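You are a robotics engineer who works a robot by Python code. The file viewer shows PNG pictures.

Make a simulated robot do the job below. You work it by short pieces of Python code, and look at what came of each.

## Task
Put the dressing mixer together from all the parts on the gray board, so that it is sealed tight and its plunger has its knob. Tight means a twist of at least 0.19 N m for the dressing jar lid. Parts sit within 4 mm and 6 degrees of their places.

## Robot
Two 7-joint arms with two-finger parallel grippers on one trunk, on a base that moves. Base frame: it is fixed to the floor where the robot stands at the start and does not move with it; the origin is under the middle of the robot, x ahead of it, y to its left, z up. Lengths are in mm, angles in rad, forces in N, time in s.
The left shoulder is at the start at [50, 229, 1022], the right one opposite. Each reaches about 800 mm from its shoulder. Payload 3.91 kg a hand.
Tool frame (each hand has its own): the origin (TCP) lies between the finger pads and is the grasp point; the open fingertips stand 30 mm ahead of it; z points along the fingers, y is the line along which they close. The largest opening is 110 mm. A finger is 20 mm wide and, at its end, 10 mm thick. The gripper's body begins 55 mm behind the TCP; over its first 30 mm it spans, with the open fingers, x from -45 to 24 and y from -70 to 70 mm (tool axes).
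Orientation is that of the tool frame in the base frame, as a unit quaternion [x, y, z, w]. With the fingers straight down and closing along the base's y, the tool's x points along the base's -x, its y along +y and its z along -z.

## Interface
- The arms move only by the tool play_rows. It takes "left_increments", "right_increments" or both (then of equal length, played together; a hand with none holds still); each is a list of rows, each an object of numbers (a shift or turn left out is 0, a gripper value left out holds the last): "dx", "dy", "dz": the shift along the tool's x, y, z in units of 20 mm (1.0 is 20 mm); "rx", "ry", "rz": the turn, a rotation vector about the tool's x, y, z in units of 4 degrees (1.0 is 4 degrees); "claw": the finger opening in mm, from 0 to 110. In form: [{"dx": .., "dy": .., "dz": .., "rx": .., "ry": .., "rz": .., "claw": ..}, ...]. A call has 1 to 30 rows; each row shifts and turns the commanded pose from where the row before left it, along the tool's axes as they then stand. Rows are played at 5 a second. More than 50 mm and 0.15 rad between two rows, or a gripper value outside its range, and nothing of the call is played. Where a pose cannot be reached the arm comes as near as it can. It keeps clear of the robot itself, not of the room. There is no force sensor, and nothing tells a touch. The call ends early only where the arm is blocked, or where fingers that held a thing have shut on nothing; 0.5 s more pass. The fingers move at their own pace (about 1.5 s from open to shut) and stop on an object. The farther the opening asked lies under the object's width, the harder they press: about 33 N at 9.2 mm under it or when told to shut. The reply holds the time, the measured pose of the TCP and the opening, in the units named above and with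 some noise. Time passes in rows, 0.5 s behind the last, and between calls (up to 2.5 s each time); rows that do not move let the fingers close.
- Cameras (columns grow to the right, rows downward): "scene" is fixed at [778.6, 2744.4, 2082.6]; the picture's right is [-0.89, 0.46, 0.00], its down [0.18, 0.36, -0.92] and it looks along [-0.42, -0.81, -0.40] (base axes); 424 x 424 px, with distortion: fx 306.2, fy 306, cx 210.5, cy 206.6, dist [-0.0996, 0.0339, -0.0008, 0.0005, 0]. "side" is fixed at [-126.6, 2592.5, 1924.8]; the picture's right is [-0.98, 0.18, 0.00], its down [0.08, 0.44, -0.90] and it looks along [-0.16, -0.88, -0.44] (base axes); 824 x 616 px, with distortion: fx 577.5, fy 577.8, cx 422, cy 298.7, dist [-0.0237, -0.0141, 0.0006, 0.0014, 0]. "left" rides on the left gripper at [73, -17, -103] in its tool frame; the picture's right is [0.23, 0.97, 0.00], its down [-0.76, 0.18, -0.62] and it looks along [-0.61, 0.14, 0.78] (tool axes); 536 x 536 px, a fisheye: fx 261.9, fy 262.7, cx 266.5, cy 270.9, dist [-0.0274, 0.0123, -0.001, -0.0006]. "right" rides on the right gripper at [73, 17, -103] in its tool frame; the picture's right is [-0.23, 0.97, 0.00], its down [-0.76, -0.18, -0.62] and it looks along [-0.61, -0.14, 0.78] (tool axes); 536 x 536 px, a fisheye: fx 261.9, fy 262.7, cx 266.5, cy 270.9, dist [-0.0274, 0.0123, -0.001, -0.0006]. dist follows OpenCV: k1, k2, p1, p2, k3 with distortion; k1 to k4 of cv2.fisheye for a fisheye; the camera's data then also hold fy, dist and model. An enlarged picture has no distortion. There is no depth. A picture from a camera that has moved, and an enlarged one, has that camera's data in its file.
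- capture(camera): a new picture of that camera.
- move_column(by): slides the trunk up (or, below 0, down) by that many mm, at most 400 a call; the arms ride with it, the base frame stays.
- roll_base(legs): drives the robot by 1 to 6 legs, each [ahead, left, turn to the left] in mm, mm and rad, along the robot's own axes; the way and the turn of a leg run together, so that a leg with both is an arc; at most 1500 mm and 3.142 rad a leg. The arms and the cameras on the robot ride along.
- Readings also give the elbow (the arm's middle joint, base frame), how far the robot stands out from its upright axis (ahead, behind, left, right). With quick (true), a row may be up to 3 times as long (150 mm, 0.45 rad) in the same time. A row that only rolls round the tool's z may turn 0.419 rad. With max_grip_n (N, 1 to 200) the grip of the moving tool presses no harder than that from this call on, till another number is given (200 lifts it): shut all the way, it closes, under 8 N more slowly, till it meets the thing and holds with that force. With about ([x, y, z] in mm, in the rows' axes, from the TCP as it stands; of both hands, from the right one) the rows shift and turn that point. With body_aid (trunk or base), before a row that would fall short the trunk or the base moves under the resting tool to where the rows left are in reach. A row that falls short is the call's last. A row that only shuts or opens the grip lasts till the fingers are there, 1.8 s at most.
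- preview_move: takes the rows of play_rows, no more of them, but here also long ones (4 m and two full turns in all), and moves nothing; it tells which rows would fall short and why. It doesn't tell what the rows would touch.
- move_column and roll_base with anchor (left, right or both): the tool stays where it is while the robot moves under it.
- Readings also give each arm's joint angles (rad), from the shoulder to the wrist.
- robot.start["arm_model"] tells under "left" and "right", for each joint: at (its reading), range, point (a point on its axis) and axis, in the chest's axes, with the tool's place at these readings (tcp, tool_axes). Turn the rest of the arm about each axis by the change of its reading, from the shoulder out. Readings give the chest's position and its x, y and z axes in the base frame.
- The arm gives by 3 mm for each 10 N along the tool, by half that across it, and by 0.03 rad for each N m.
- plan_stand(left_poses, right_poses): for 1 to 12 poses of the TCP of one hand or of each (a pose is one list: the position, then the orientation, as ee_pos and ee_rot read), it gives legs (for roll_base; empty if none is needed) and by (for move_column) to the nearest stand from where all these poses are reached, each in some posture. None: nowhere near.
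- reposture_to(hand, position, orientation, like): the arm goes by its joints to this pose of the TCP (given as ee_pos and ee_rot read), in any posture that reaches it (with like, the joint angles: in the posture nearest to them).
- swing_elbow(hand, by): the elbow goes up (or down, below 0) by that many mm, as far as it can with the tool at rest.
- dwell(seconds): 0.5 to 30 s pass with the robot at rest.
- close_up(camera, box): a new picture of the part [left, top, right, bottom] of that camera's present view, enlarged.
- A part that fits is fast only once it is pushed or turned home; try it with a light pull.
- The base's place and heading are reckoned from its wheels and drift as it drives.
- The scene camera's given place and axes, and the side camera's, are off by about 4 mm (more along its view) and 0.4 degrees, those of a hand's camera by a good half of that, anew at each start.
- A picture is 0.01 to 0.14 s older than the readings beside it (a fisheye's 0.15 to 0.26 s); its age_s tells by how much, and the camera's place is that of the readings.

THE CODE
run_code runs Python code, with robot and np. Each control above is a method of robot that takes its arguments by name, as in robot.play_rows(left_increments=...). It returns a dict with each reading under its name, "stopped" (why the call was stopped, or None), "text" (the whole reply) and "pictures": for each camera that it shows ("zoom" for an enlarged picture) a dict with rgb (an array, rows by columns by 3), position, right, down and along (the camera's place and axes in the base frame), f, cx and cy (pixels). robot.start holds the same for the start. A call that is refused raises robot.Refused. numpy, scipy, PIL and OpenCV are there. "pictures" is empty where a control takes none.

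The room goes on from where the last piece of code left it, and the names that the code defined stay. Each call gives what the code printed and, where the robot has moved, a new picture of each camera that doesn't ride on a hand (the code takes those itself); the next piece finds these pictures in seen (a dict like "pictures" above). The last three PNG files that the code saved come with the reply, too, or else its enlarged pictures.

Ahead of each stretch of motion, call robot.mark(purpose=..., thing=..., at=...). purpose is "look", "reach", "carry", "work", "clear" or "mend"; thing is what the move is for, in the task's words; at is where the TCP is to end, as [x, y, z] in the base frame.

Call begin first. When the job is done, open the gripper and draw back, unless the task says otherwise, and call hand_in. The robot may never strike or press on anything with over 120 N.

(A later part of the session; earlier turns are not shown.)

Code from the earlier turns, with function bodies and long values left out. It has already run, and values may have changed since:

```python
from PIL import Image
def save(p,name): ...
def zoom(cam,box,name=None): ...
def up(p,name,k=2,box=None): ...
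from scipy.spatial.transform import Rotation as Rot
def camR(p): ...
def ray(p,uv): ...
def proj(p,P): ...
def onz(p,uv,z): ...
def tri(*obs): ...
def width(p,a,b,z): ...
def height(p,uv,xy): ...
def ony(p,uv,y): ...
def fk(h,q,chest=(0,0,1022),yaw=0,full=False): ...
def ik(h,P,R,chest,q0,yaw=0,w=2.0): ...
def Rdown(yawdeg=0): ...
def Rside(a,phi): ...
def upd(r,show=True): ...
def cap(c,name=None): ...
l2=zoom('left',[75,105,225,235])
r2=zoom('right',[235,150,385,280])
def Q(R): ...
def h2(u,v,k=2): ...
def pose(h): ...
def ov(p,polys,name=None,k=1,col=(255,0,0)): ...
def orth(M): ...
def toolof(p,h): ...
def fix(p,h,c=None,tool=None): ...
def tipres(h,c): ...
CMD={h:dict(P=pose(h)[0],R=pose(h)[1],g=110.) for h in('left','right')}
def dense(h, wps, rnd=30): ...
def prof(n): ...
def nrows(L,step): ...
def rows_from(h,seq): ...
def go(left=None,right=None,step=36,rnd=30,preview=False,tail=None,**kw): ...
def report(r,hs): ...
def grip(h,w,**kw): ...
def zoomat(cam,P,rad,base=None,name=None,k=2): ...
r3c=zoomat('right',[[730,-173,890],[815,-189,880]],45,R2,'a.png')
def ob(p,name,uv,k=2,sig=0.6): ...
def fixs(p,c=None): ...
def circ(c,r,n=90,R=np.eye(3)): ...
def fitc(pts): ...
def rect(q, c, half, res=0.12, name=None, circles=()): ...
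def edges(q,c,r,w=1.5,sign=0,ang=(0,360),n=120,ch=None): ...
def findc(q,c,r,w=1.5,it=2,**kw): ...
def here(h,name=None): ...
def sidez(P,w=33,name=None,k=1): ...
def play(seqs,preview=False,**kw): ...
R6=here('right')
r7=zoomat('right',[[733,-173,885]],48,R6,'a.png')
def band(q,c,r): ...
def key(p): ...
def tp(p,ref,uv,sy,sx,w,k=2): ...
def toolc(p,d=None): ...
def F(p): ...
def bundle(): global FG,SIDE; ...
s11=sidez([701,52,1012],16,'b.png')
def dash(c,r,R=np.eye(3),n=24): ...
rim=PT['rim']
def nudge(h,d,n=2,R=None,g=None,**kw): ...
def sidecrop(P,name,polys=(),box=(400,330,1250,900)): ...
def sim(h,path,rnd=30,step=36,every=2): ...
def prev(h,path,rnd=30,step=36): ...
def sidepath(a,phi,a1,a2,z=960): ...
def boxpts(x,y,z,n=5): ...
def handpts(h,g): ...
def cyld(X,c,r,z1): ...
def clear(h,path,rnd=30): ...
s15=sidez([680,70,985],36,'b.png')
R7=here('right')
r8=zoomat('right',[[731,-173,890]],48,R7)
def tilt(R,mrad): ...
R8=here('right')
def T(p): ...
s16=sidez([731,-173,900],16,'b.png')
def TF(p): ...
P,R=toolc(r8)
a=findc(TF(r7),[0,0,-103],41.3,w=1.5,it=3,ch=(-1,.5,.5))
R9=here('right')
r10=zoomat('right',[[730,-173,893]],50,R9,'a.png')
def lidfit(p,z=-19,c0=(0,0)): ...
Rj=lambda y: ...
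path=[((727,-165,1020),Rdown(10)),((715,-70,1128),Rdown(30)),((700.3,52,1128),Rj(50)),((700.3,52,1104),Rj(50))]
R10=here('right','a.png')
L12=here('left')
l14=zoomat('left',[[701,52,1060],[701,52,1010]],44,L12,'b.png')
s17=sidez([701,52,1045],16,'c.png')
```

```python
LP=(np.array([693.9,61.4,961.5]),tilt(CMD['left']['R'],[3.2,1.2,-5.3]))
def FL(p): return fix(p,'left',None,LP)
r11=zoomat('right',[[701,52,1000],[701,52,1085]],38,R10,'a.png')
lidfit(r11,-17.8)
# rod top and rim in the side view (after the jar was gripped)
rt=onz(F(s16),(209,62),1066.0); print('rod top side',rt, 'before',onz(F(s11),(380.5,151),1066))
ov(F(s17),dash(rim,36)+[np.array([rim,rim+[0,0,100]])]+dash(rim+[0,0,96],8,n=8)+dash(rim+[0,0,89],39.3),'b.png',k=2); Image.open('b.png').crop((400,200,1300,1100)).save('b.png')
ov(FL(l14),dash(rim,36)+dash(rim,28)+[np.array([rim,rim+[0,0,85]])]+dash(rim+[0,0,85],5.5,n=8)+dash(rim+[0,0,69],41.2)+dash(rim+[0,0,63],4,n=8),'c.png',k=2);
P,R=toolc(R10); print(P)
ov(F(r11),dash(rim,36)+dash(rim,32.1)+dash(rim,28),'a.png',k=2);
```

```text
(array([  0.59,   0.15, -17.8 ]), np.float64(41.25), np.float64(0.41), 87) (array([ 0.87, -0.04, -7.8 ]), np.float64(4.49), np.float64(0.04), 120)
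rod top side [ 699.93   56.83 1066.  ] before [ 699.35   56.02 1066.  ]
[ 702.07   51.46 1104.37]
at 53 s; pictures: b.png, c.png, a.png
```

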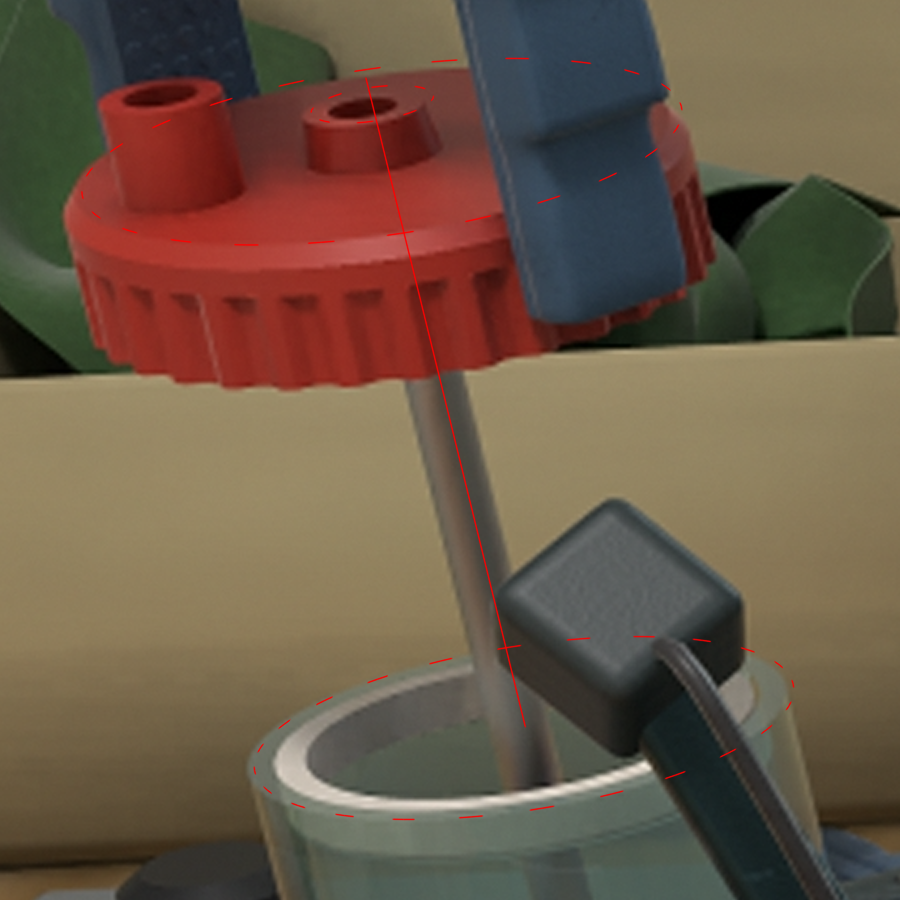

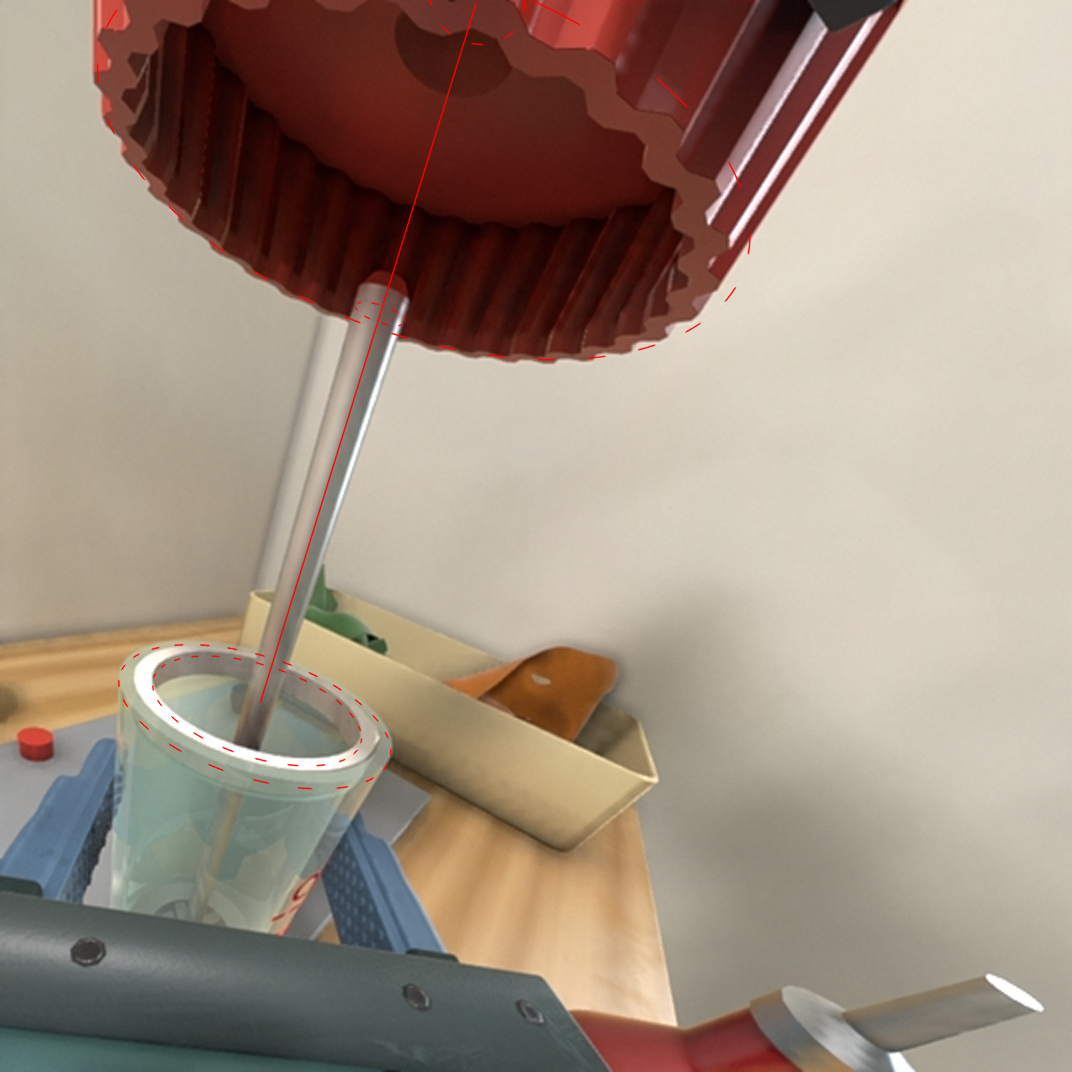

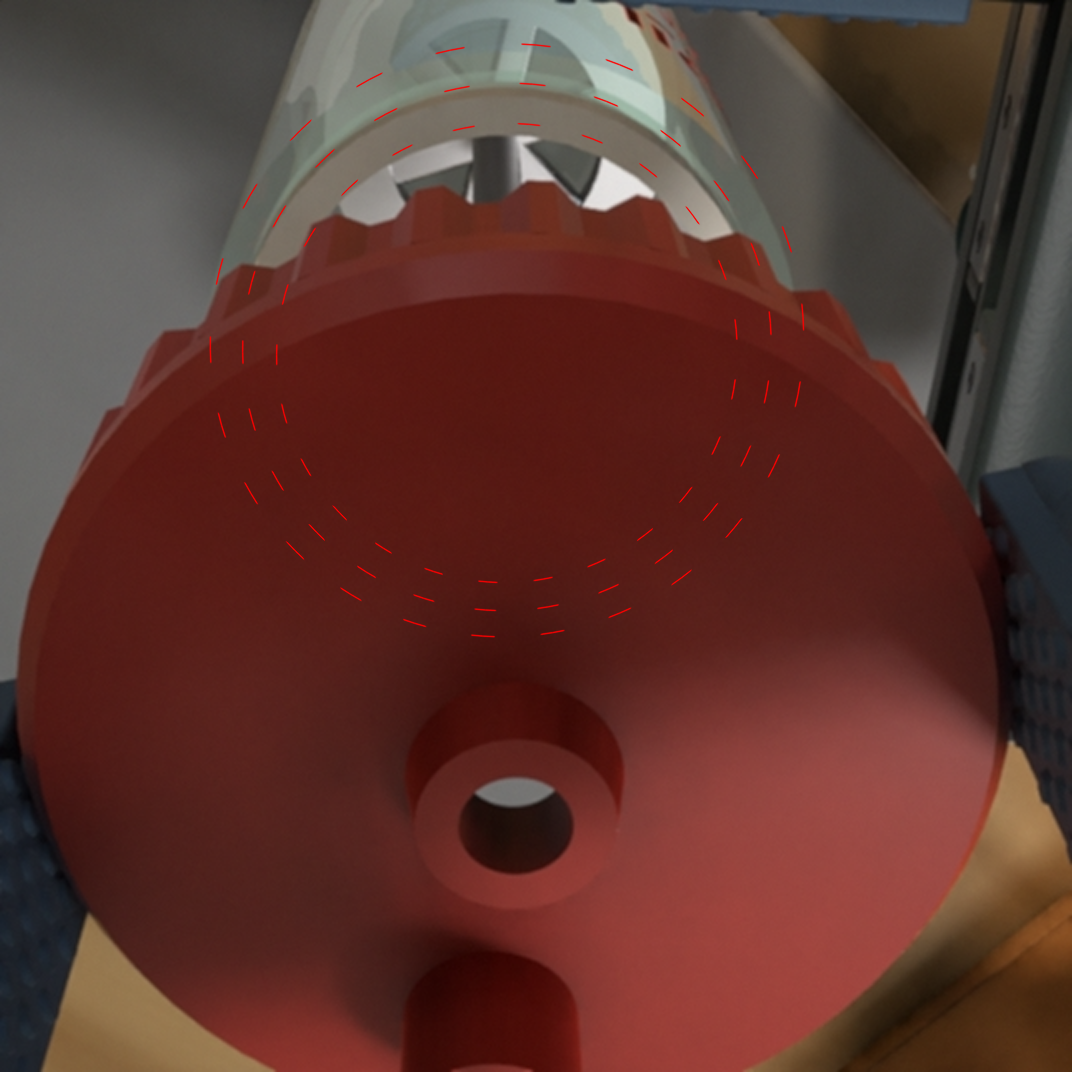

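```python
robot.mark(purpose='carry',thing='dressing jar lid',at=[699.5,51.8,1029])
r=go(right=[((699.5,51.8,1097),),((699.5,51.8,1041),)],step=10,rnd=3)
R11=here('right'); L13=here('left')
l15=zoomat('left',[[701,52,1030],[701,52,1000]],44,L13)
s18=sidez([701,52,1020],16)
zl=CMD['right']['P'][2]-1104
ov(F(s18),dash(rim,36)+[np.array([rim,rim+[0,0,70]])]+dash(rim+[0,0,89+zl],39.3),'b.png',k=2); Image.open('b.png').crop((400,200,1300,1000)).save('b.png')
up(l15,'a.png',2)
r12=zoomat('right',[[701,52,900],[701,52,1025]],40,R11); lidfit(r12,-17.8)
ov(F(r12),dash(rim,36)+dash(rim-[0,0,60],36)+dash(rim-[0,0,128],36),'c.png',k=2);
```

```text
t 55.7 stopped None
  left [694.2, 61.4, 962.3] [0.66, -0.346, 0.592, 0.309] 70.5 [0.635, 0.73, -1.189, 1.827, 2.258, 0.04, 1.744]
  right [699.1, 49.6, 1042.6] [-0.422, 0.907, 0.002, 0.0] 81.3 [1.841, 0.117, -1.92, 1.361, -1.232, 1.328, -2.857]
  err right [-0.4 -2.2  1.6] [ 2.62 -0.31 -1.71] chest [213.3, 35.9, 1222.2]
cam-tool [ 700.43   51.74 1041.56] off [ 0.93 -0.06  0.56] [ 1.11 -3.01 -0.3 ]
cam-tool [692.05  63.01 960.43] off [-1.3   1.63 -0.83] [ 3.76  1.09 -4.76]
(array([  0.93,   0.  , -17.8 ]), np.float64(41.19), np.float64(0.18), 102) (array([ 1.19, -0.06, -7.8 ]), np.float64(4.76), np.float64(0.19), 74)
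at 56 s; pictures: scene, side, b.png, a.png, c.png
```

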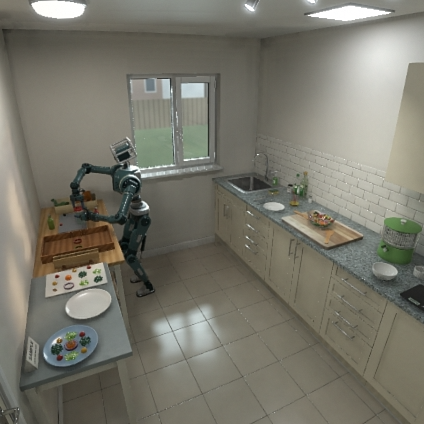

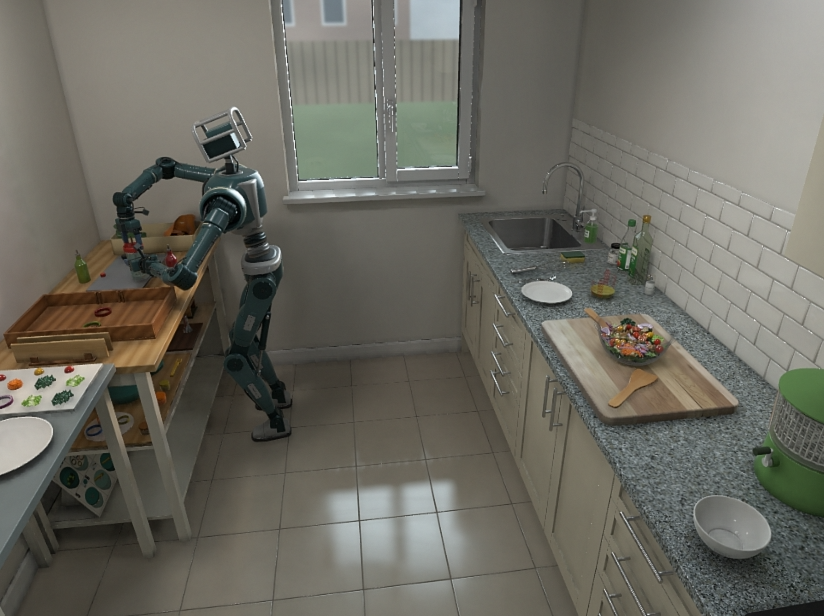

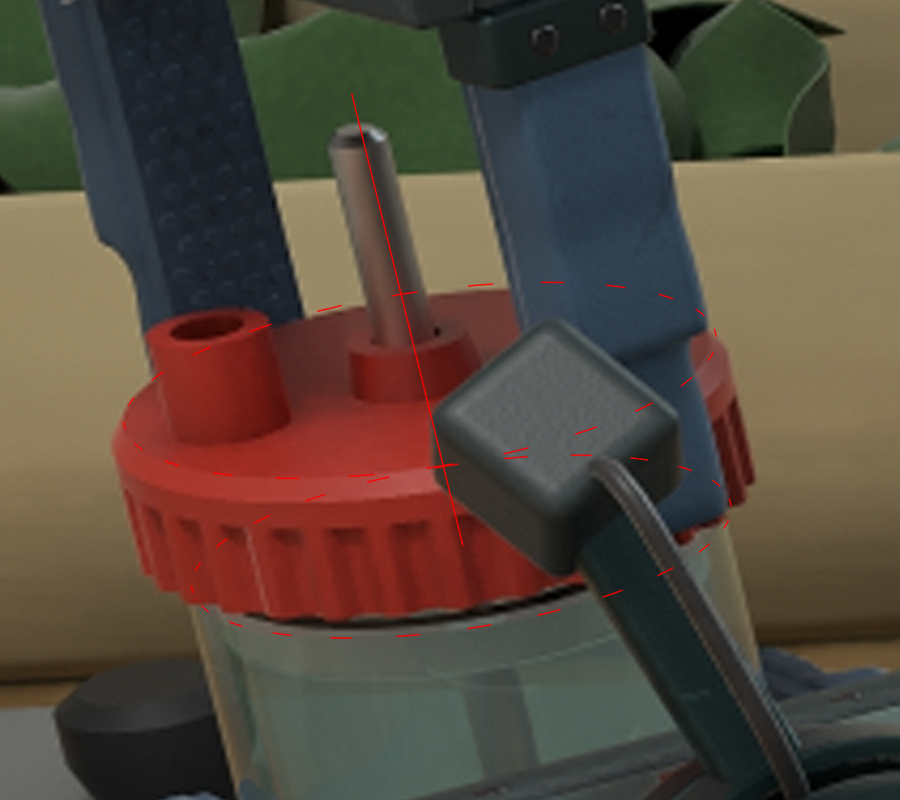

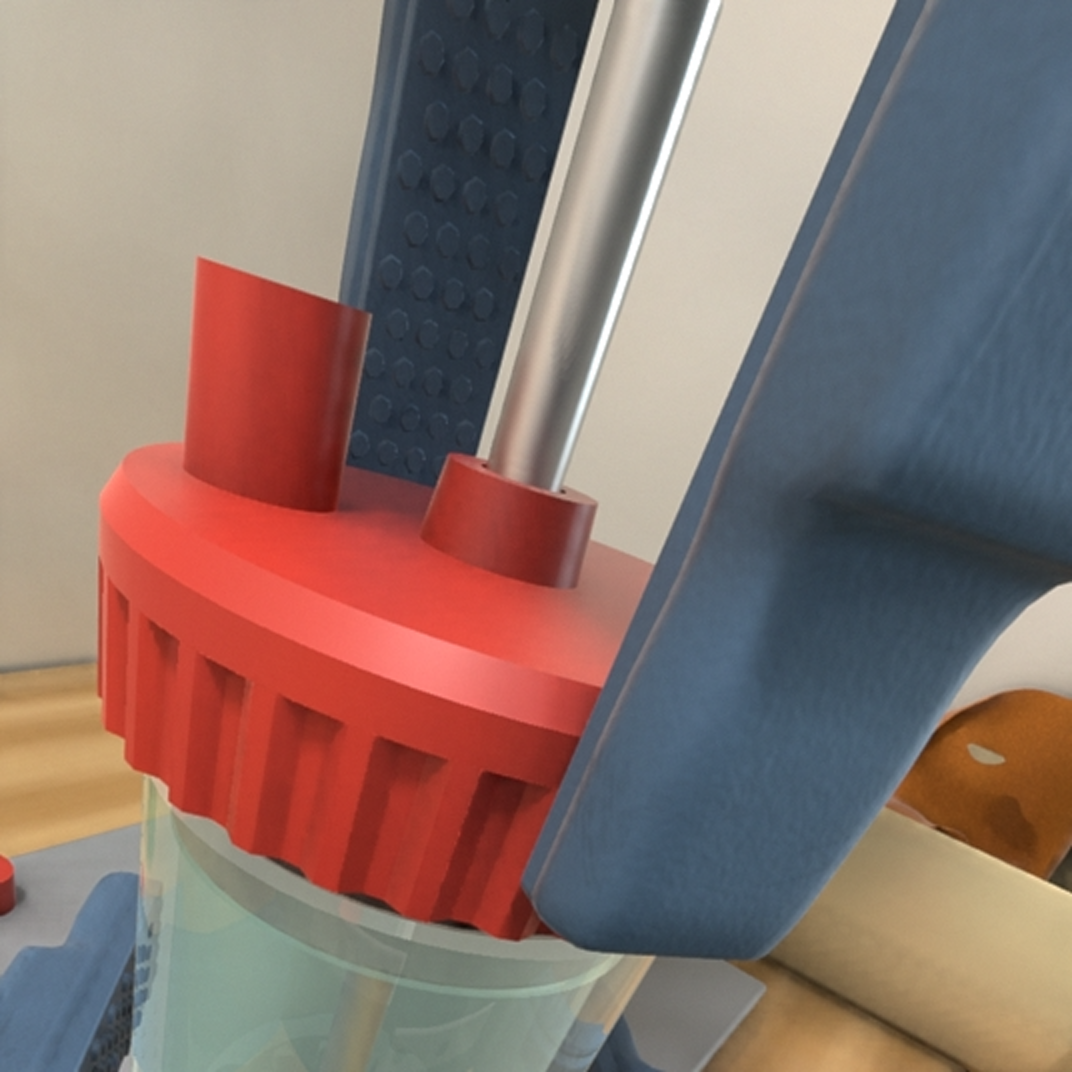

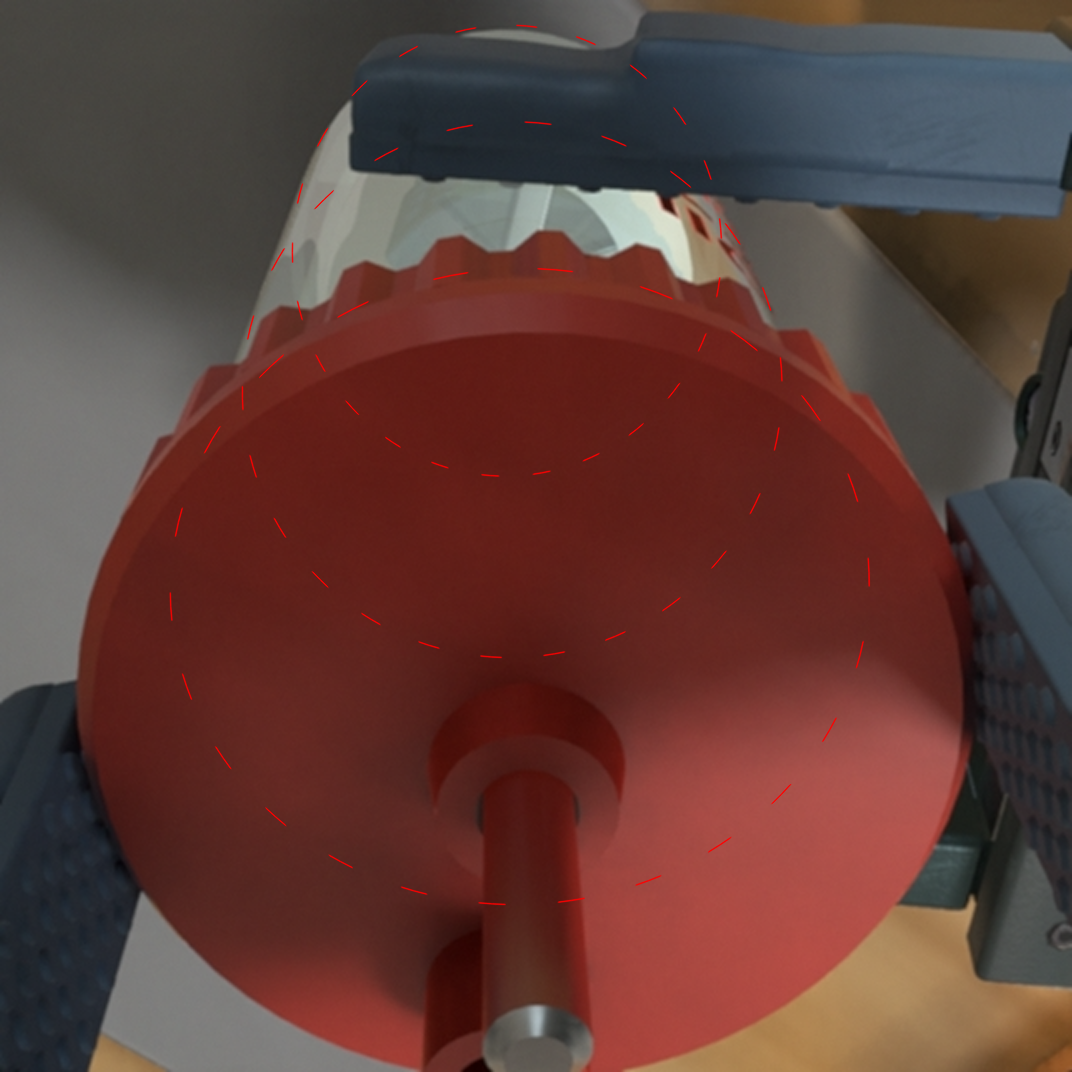

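```python
robot.mark(purpose='carry',thing='dressing jar lid',at=[699.6,51.7,1024])
r=nudge('right',[0.1,-0.1,-17],n=4)
def state(n1='a.png',n2='b.png'):
    Rr=here('right'); Ll=here('left')
    l=zoomat('left',[[701,52,1015],[701,52,960]],44,Ll,n1)
    s=sidez([701,52,1020],16); zl=CMD['right']['P'][2]-1104
    ov(F(s),[np.array([rim,rim+[0,0,70]])]+dash(rim+[0,0,89+zl],39.3),n2,k=2); Image.open(n2).crop((400,200,1300,1100)).save(n2)
    return Rr,Ll,l,s
R12,L14,l16,s19=state()
r13=zoomat('right',[[701,52,900],[701,52,1010]],40,R12); lidfit(r13,-17.8);
```

```text
t 56.6 stopped None
  left [694.3, 60.7, 961.1] [0.659, -0.346, 0.592, 0.309] 70.5 [0.632, 0.728, -1.185, 1.824, 2.257, 0.038, 1.742]
  right [698.9, 51.0, 1030.1] [-0.421, 0.907, 0.0, 0.001] 81.3 [1.819, 0.113, -1.93, 1.36, -1.25, 1.309, -2.854]
  err right [-0.7 -0.7  6.1] [-0.16 -3.81 -3.52] chest [212.8, 37.0, 1222.5]
cam-tool [ 700.32   51.37 1029.71] off [ 0.72 -0.33  5.71] [ 2.29 -2.98 -0.21]
cam-tool [692.08  62.99 960.31] off [-1.27  1.61 -0.95] [ 4.69 -0.41 -4.7 ]
(array([  0.81,   0.09, -17.8 ]), np.float64(41.17), np.float64(0.2), 94) (array([ 0.99,  0.08, -7.8 ]), np.float64(4.76), np.float64(0.18), 76)
at 57 s; pictures: scene, side, a.png, b.png
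```

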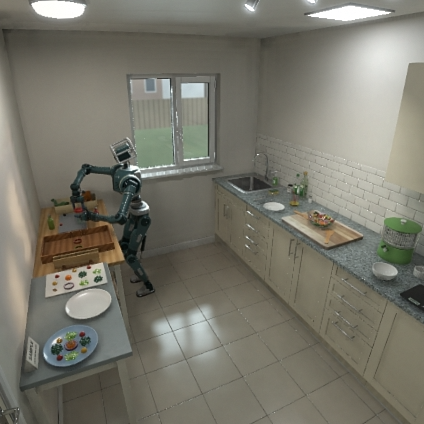

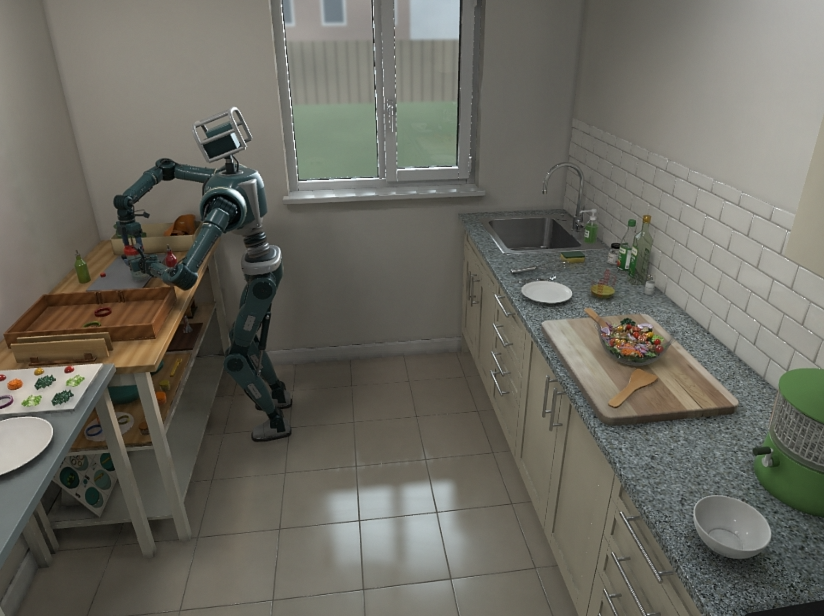

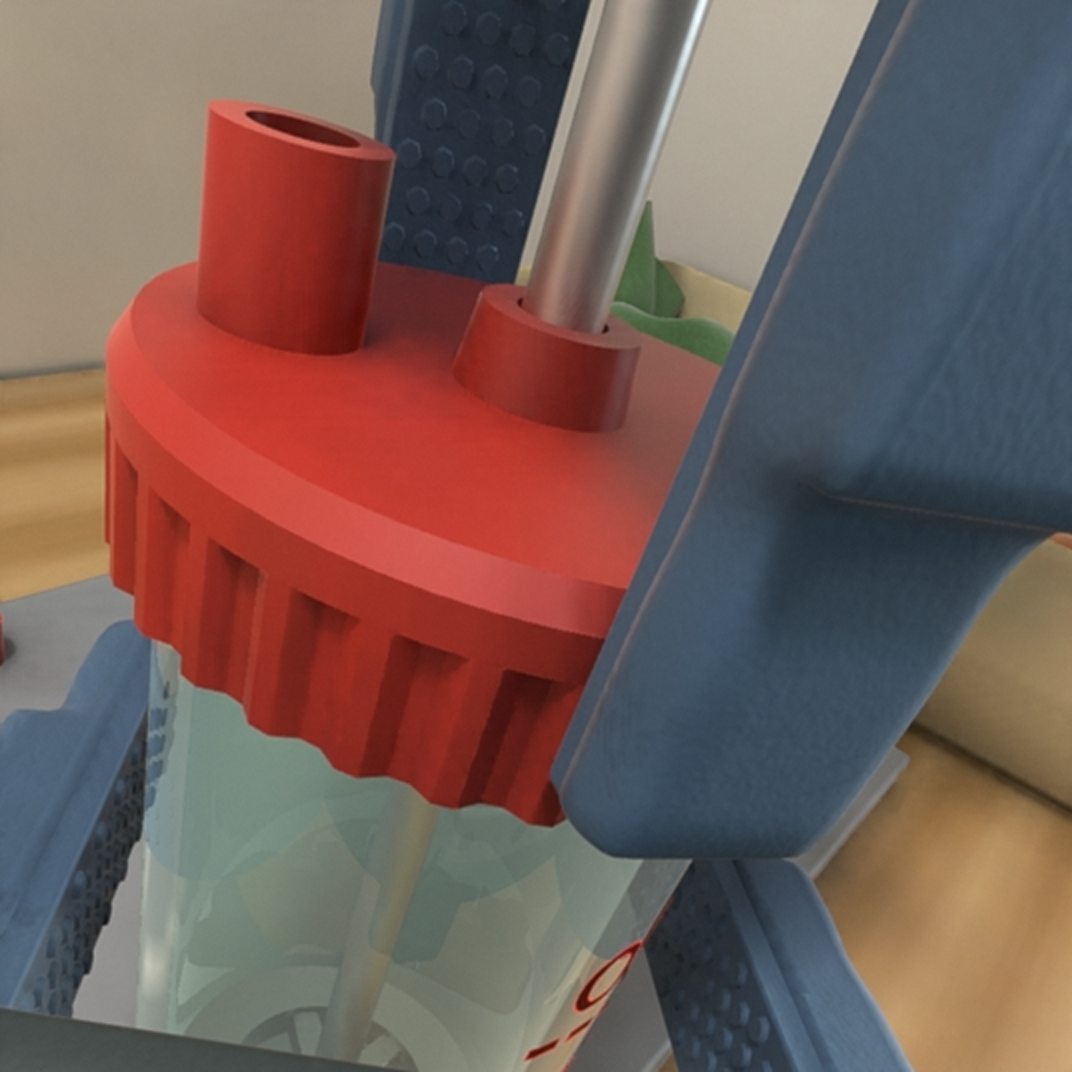

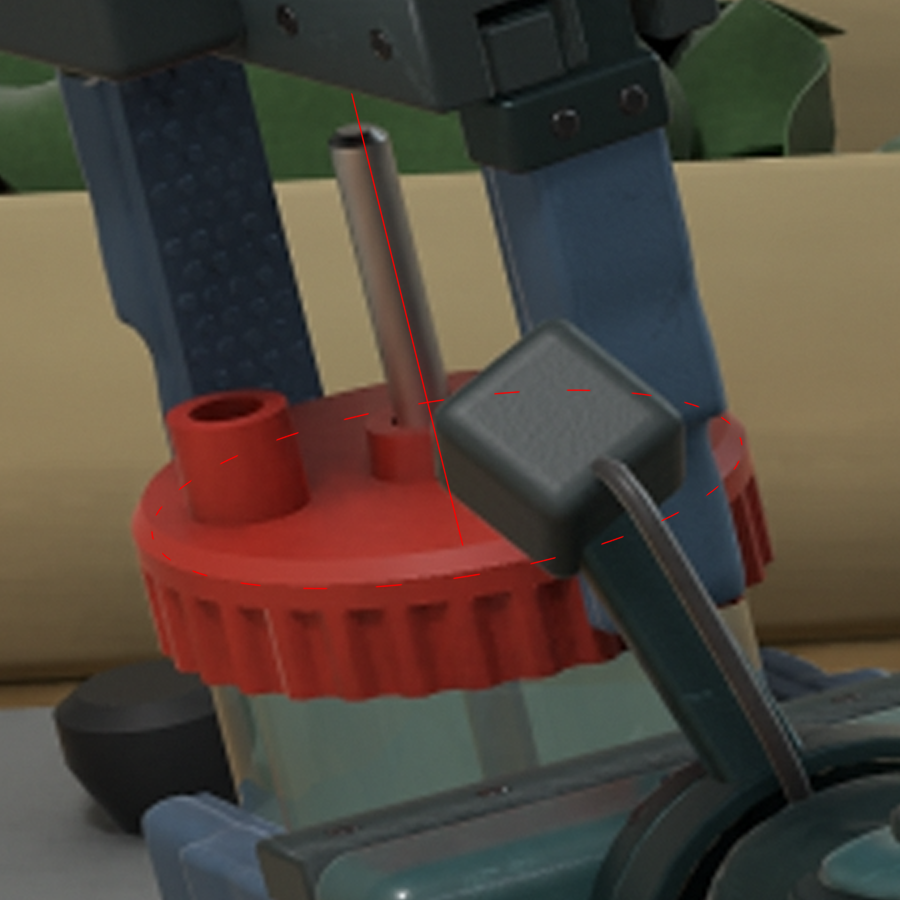

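```python
robot.mark(purpose='work',thing='dressing jar lid',at=[699.6,51.7,1024])
def twist(degs,**kw):
    ab=np.array([-0.6,0,0])
    r=upd(robot.play_rows(right_increments=[{'rz':d/4} for d in degs],about=list(ab),**kw))
    R0_=CMD['right']['R']; R1_=R0_@Rot.from_euler('z',sum(degs),degrees=True).as_matrix()
    CMD['right']['P']=CMD['right']['P']+R0_@ab-R1_@ab; CMD['right']['R']=R1_
    report(r,['right','left']); return r
r=twist([6,12,18,18,18,18,18,18,18,18,18,18,16,12,6])
R13,L15,l17,s20=state()
r14=zoomat('right',[[701,52,900],[701,52,1030]],44,R13,'c.png'); lidfit(r14,-17.8);
def spoutang(p):
    a=findc(TF(p),[26.2,-7.8,0.1],4.9,w=3,it=3,ch=(1,0,0)); print('spout in hand',a,np.degrees(np.arctan2(a[0][1],a[0][0]-0.9)))
spoutang(r10);spoutang(r14)
```

```text
t 60.0 stopped None
  left [694.3, 60.6, 961.1] [0.66, -0.346, 0.591, 0.308] 70.5 [0.641, 0.73, -1.196, 1.826, 2.26, 0.044, 1.744]
  right [702.0, 52.3, 1028.1] [1.0, -0.018, 0.001, -0.001] 81.3 [2.007, 0.002, -2.231, 1.351, -0.932, 1.103, 1.077]
  err right [1.41 0.16 4.1 ] [ 0.96 -4.03 -1.09] chest [213.3, 37.4, 1222.7]
  err left [ 0.95 -0.78 -0.15] [ 6.91  1.88 -3.61] chest [213.3, 37.4, 1222.7]
cam-tool [ 700.97   51.99 1027.18] off [ 0.39 -0.15  3.19] [ 1.33 -1.48  1.32]
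cam-tool [693.6   60.32 960.33] off [ 0.25 -1.05 -0.93] [ 7.34  0.81 -4.45]
(array([  1.19,  -0.04, -17.8 ]), np.float64(41.4), np.float64(0.2), 106) (array([ 1.14, -0.36, -7.8 ]), np.float64(4.92), np.float64(0.12), 59)
spout in hand (array([25.91, -7.72,  0.1 ]), np.float64(4.91), np.float64(0.02), 120) -17.16327334351028
spout in hand (array([26.49, -5.97,  0.1 ]), np.float64(6.6), np.float64(0.25), 73) -13.138629045111546
at 60 s; pictures: scene, side, a.png, b.png, c.png
```

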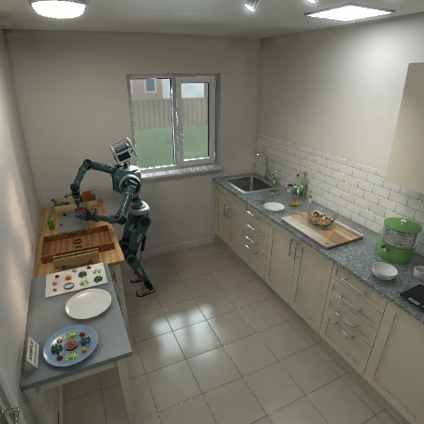

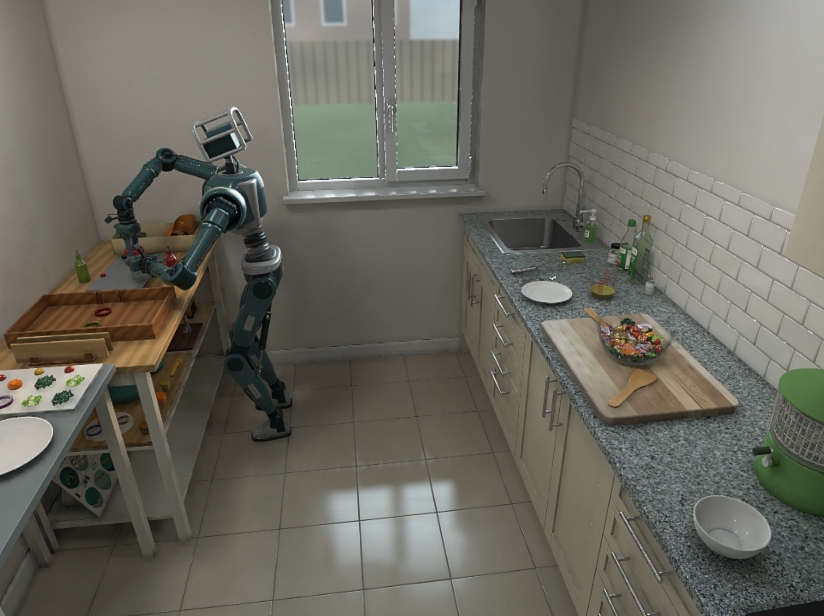

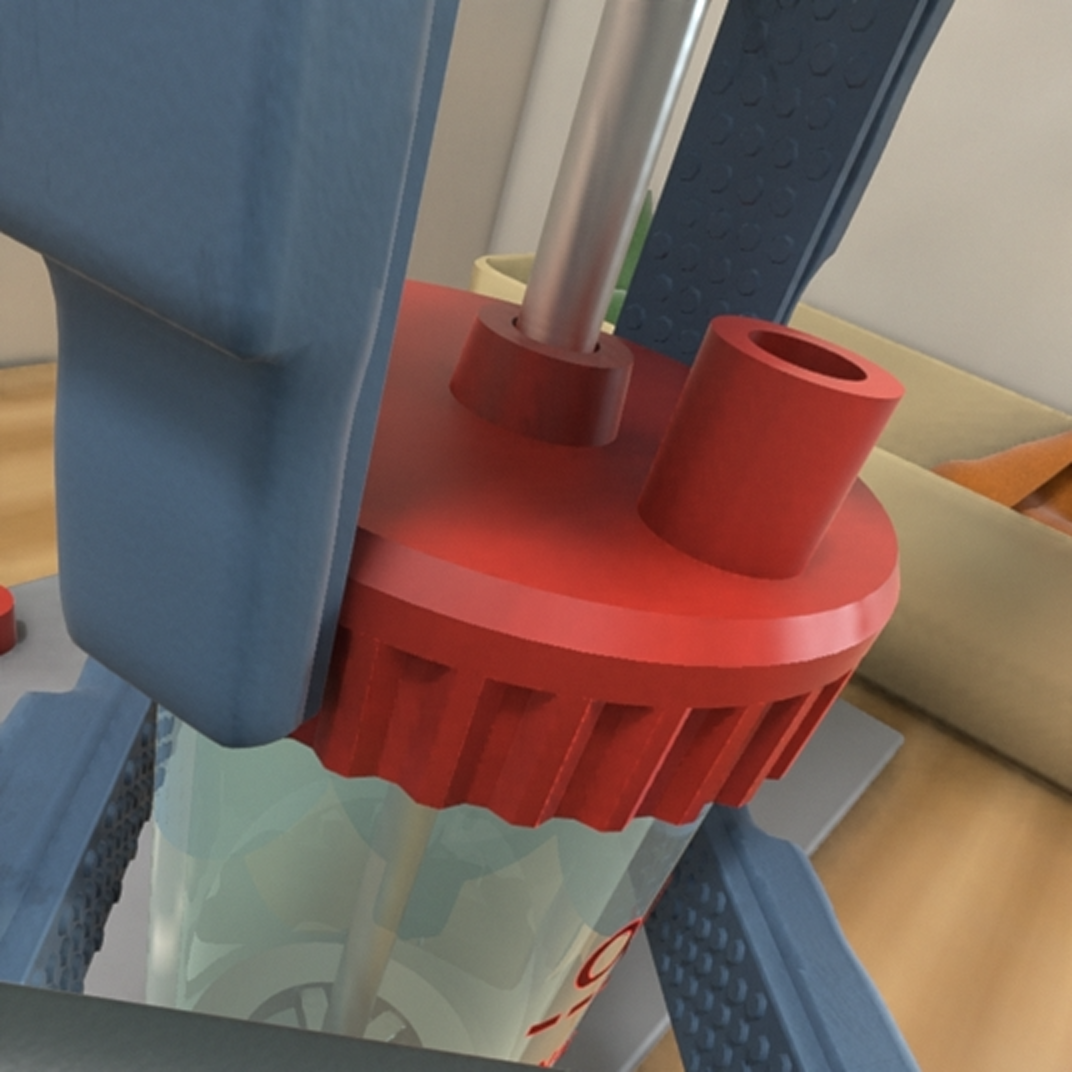

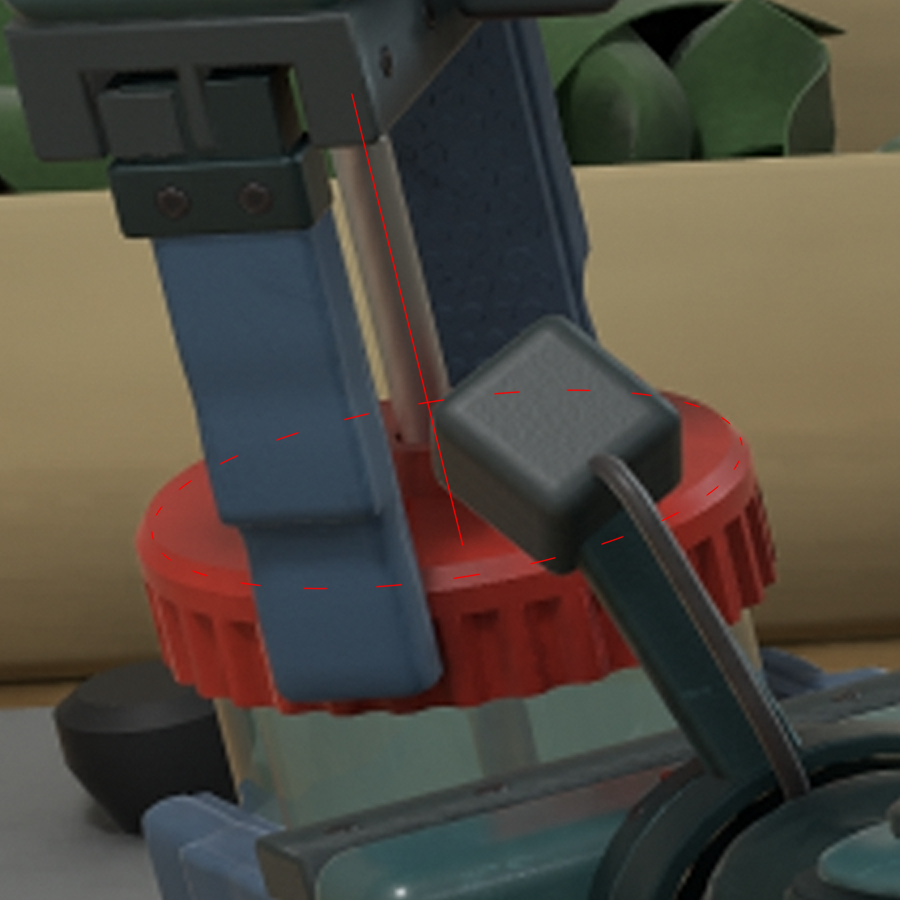

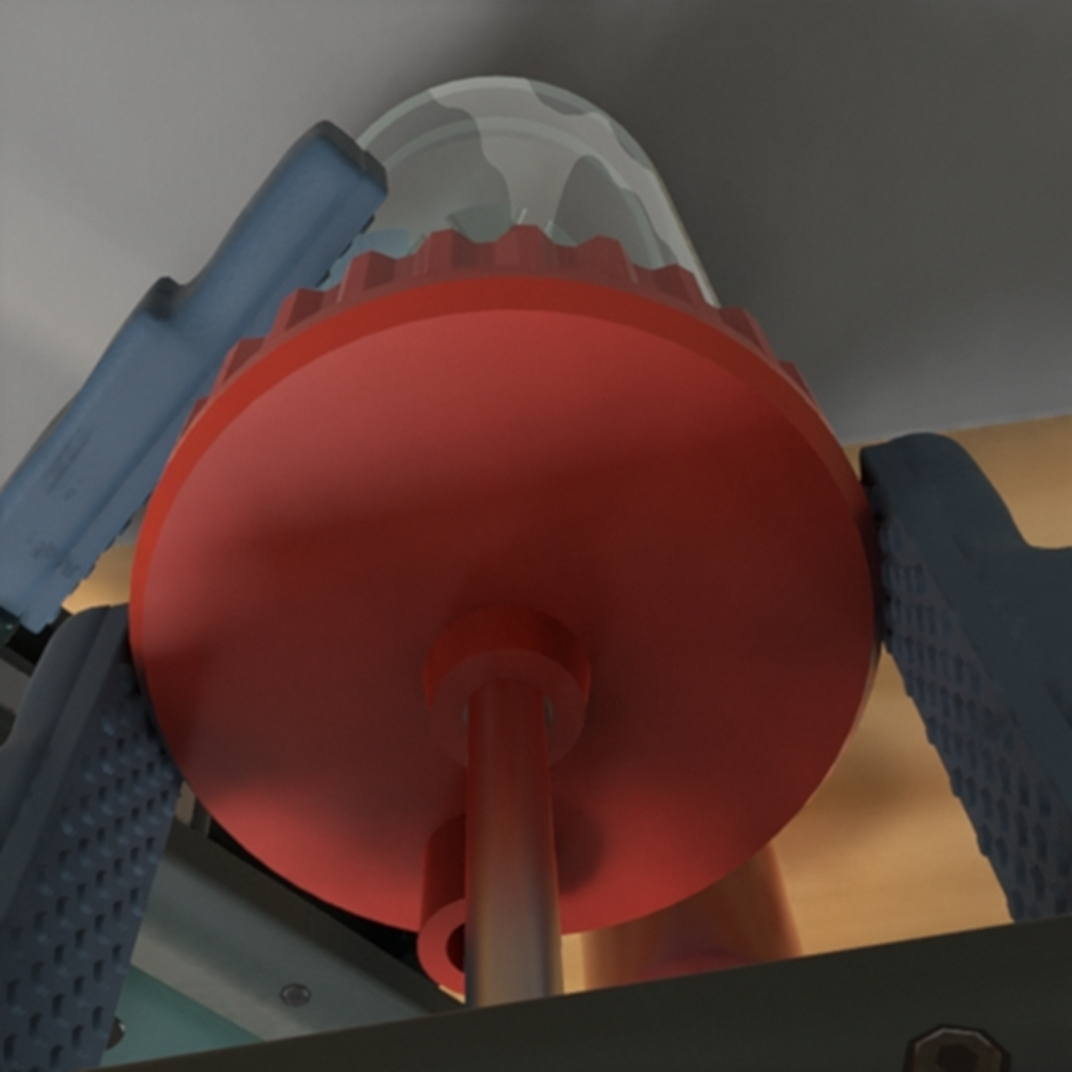

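```python
r=twist([6,12,16,16,16,15,12,8,3],max_grip_n=13)
R14,L16,l18,s21=state()
r15=zoomat('right',[[701,52,900],[701,52,1030]],44,R14,'c.png'); lidfit(r15,-17.8);
```

```text
t 62.1 stopped None
  left [694.3, 60.8, 961.1] [0.659, -0.346, 0.591, 0.309] 70.5 [0.641, 0.731, -1.194, 1.829, 2.26, 0.042, 1.745]
  right [700.5, 50.6, 1026.3] [-0.6, 0.8, 0.001, 0.001] 81.4 [2.072, -0.051, -2.335, 1.36, -0.798, 1.035, 2.84]
  err right [ 0.68 -0.98  2.3 ] [ 1.8  -2.39 -4.54] chest [213.0, 35.6, 1221.4]
  err left [ 0.95 -0.58 -0.15] [ 4.98  1.38 -5.48] chest [213.0, 35.6, 1221.4]
cam-tool [ 699.59   52.21 1025.1 ] off [-0.23  0.63  1.1 ] [ 1.2  -3.46 -7.33]
cam-tool [693.5   60.59 960.36] off [ 0.14 -0.78 -0.9 ] [ 5.82  0.86 -4.49]
(array([  1.13,   0.02, -17.8 ]), np.float64(41.3), np.float64(0.19), 104) (array([ 0.92, -0.03, -7.8 ]), np.float64(4.62), np.float64(0.07), 80)
at 62 s; pictures: scene, side, a.png, b.png, c.png
```

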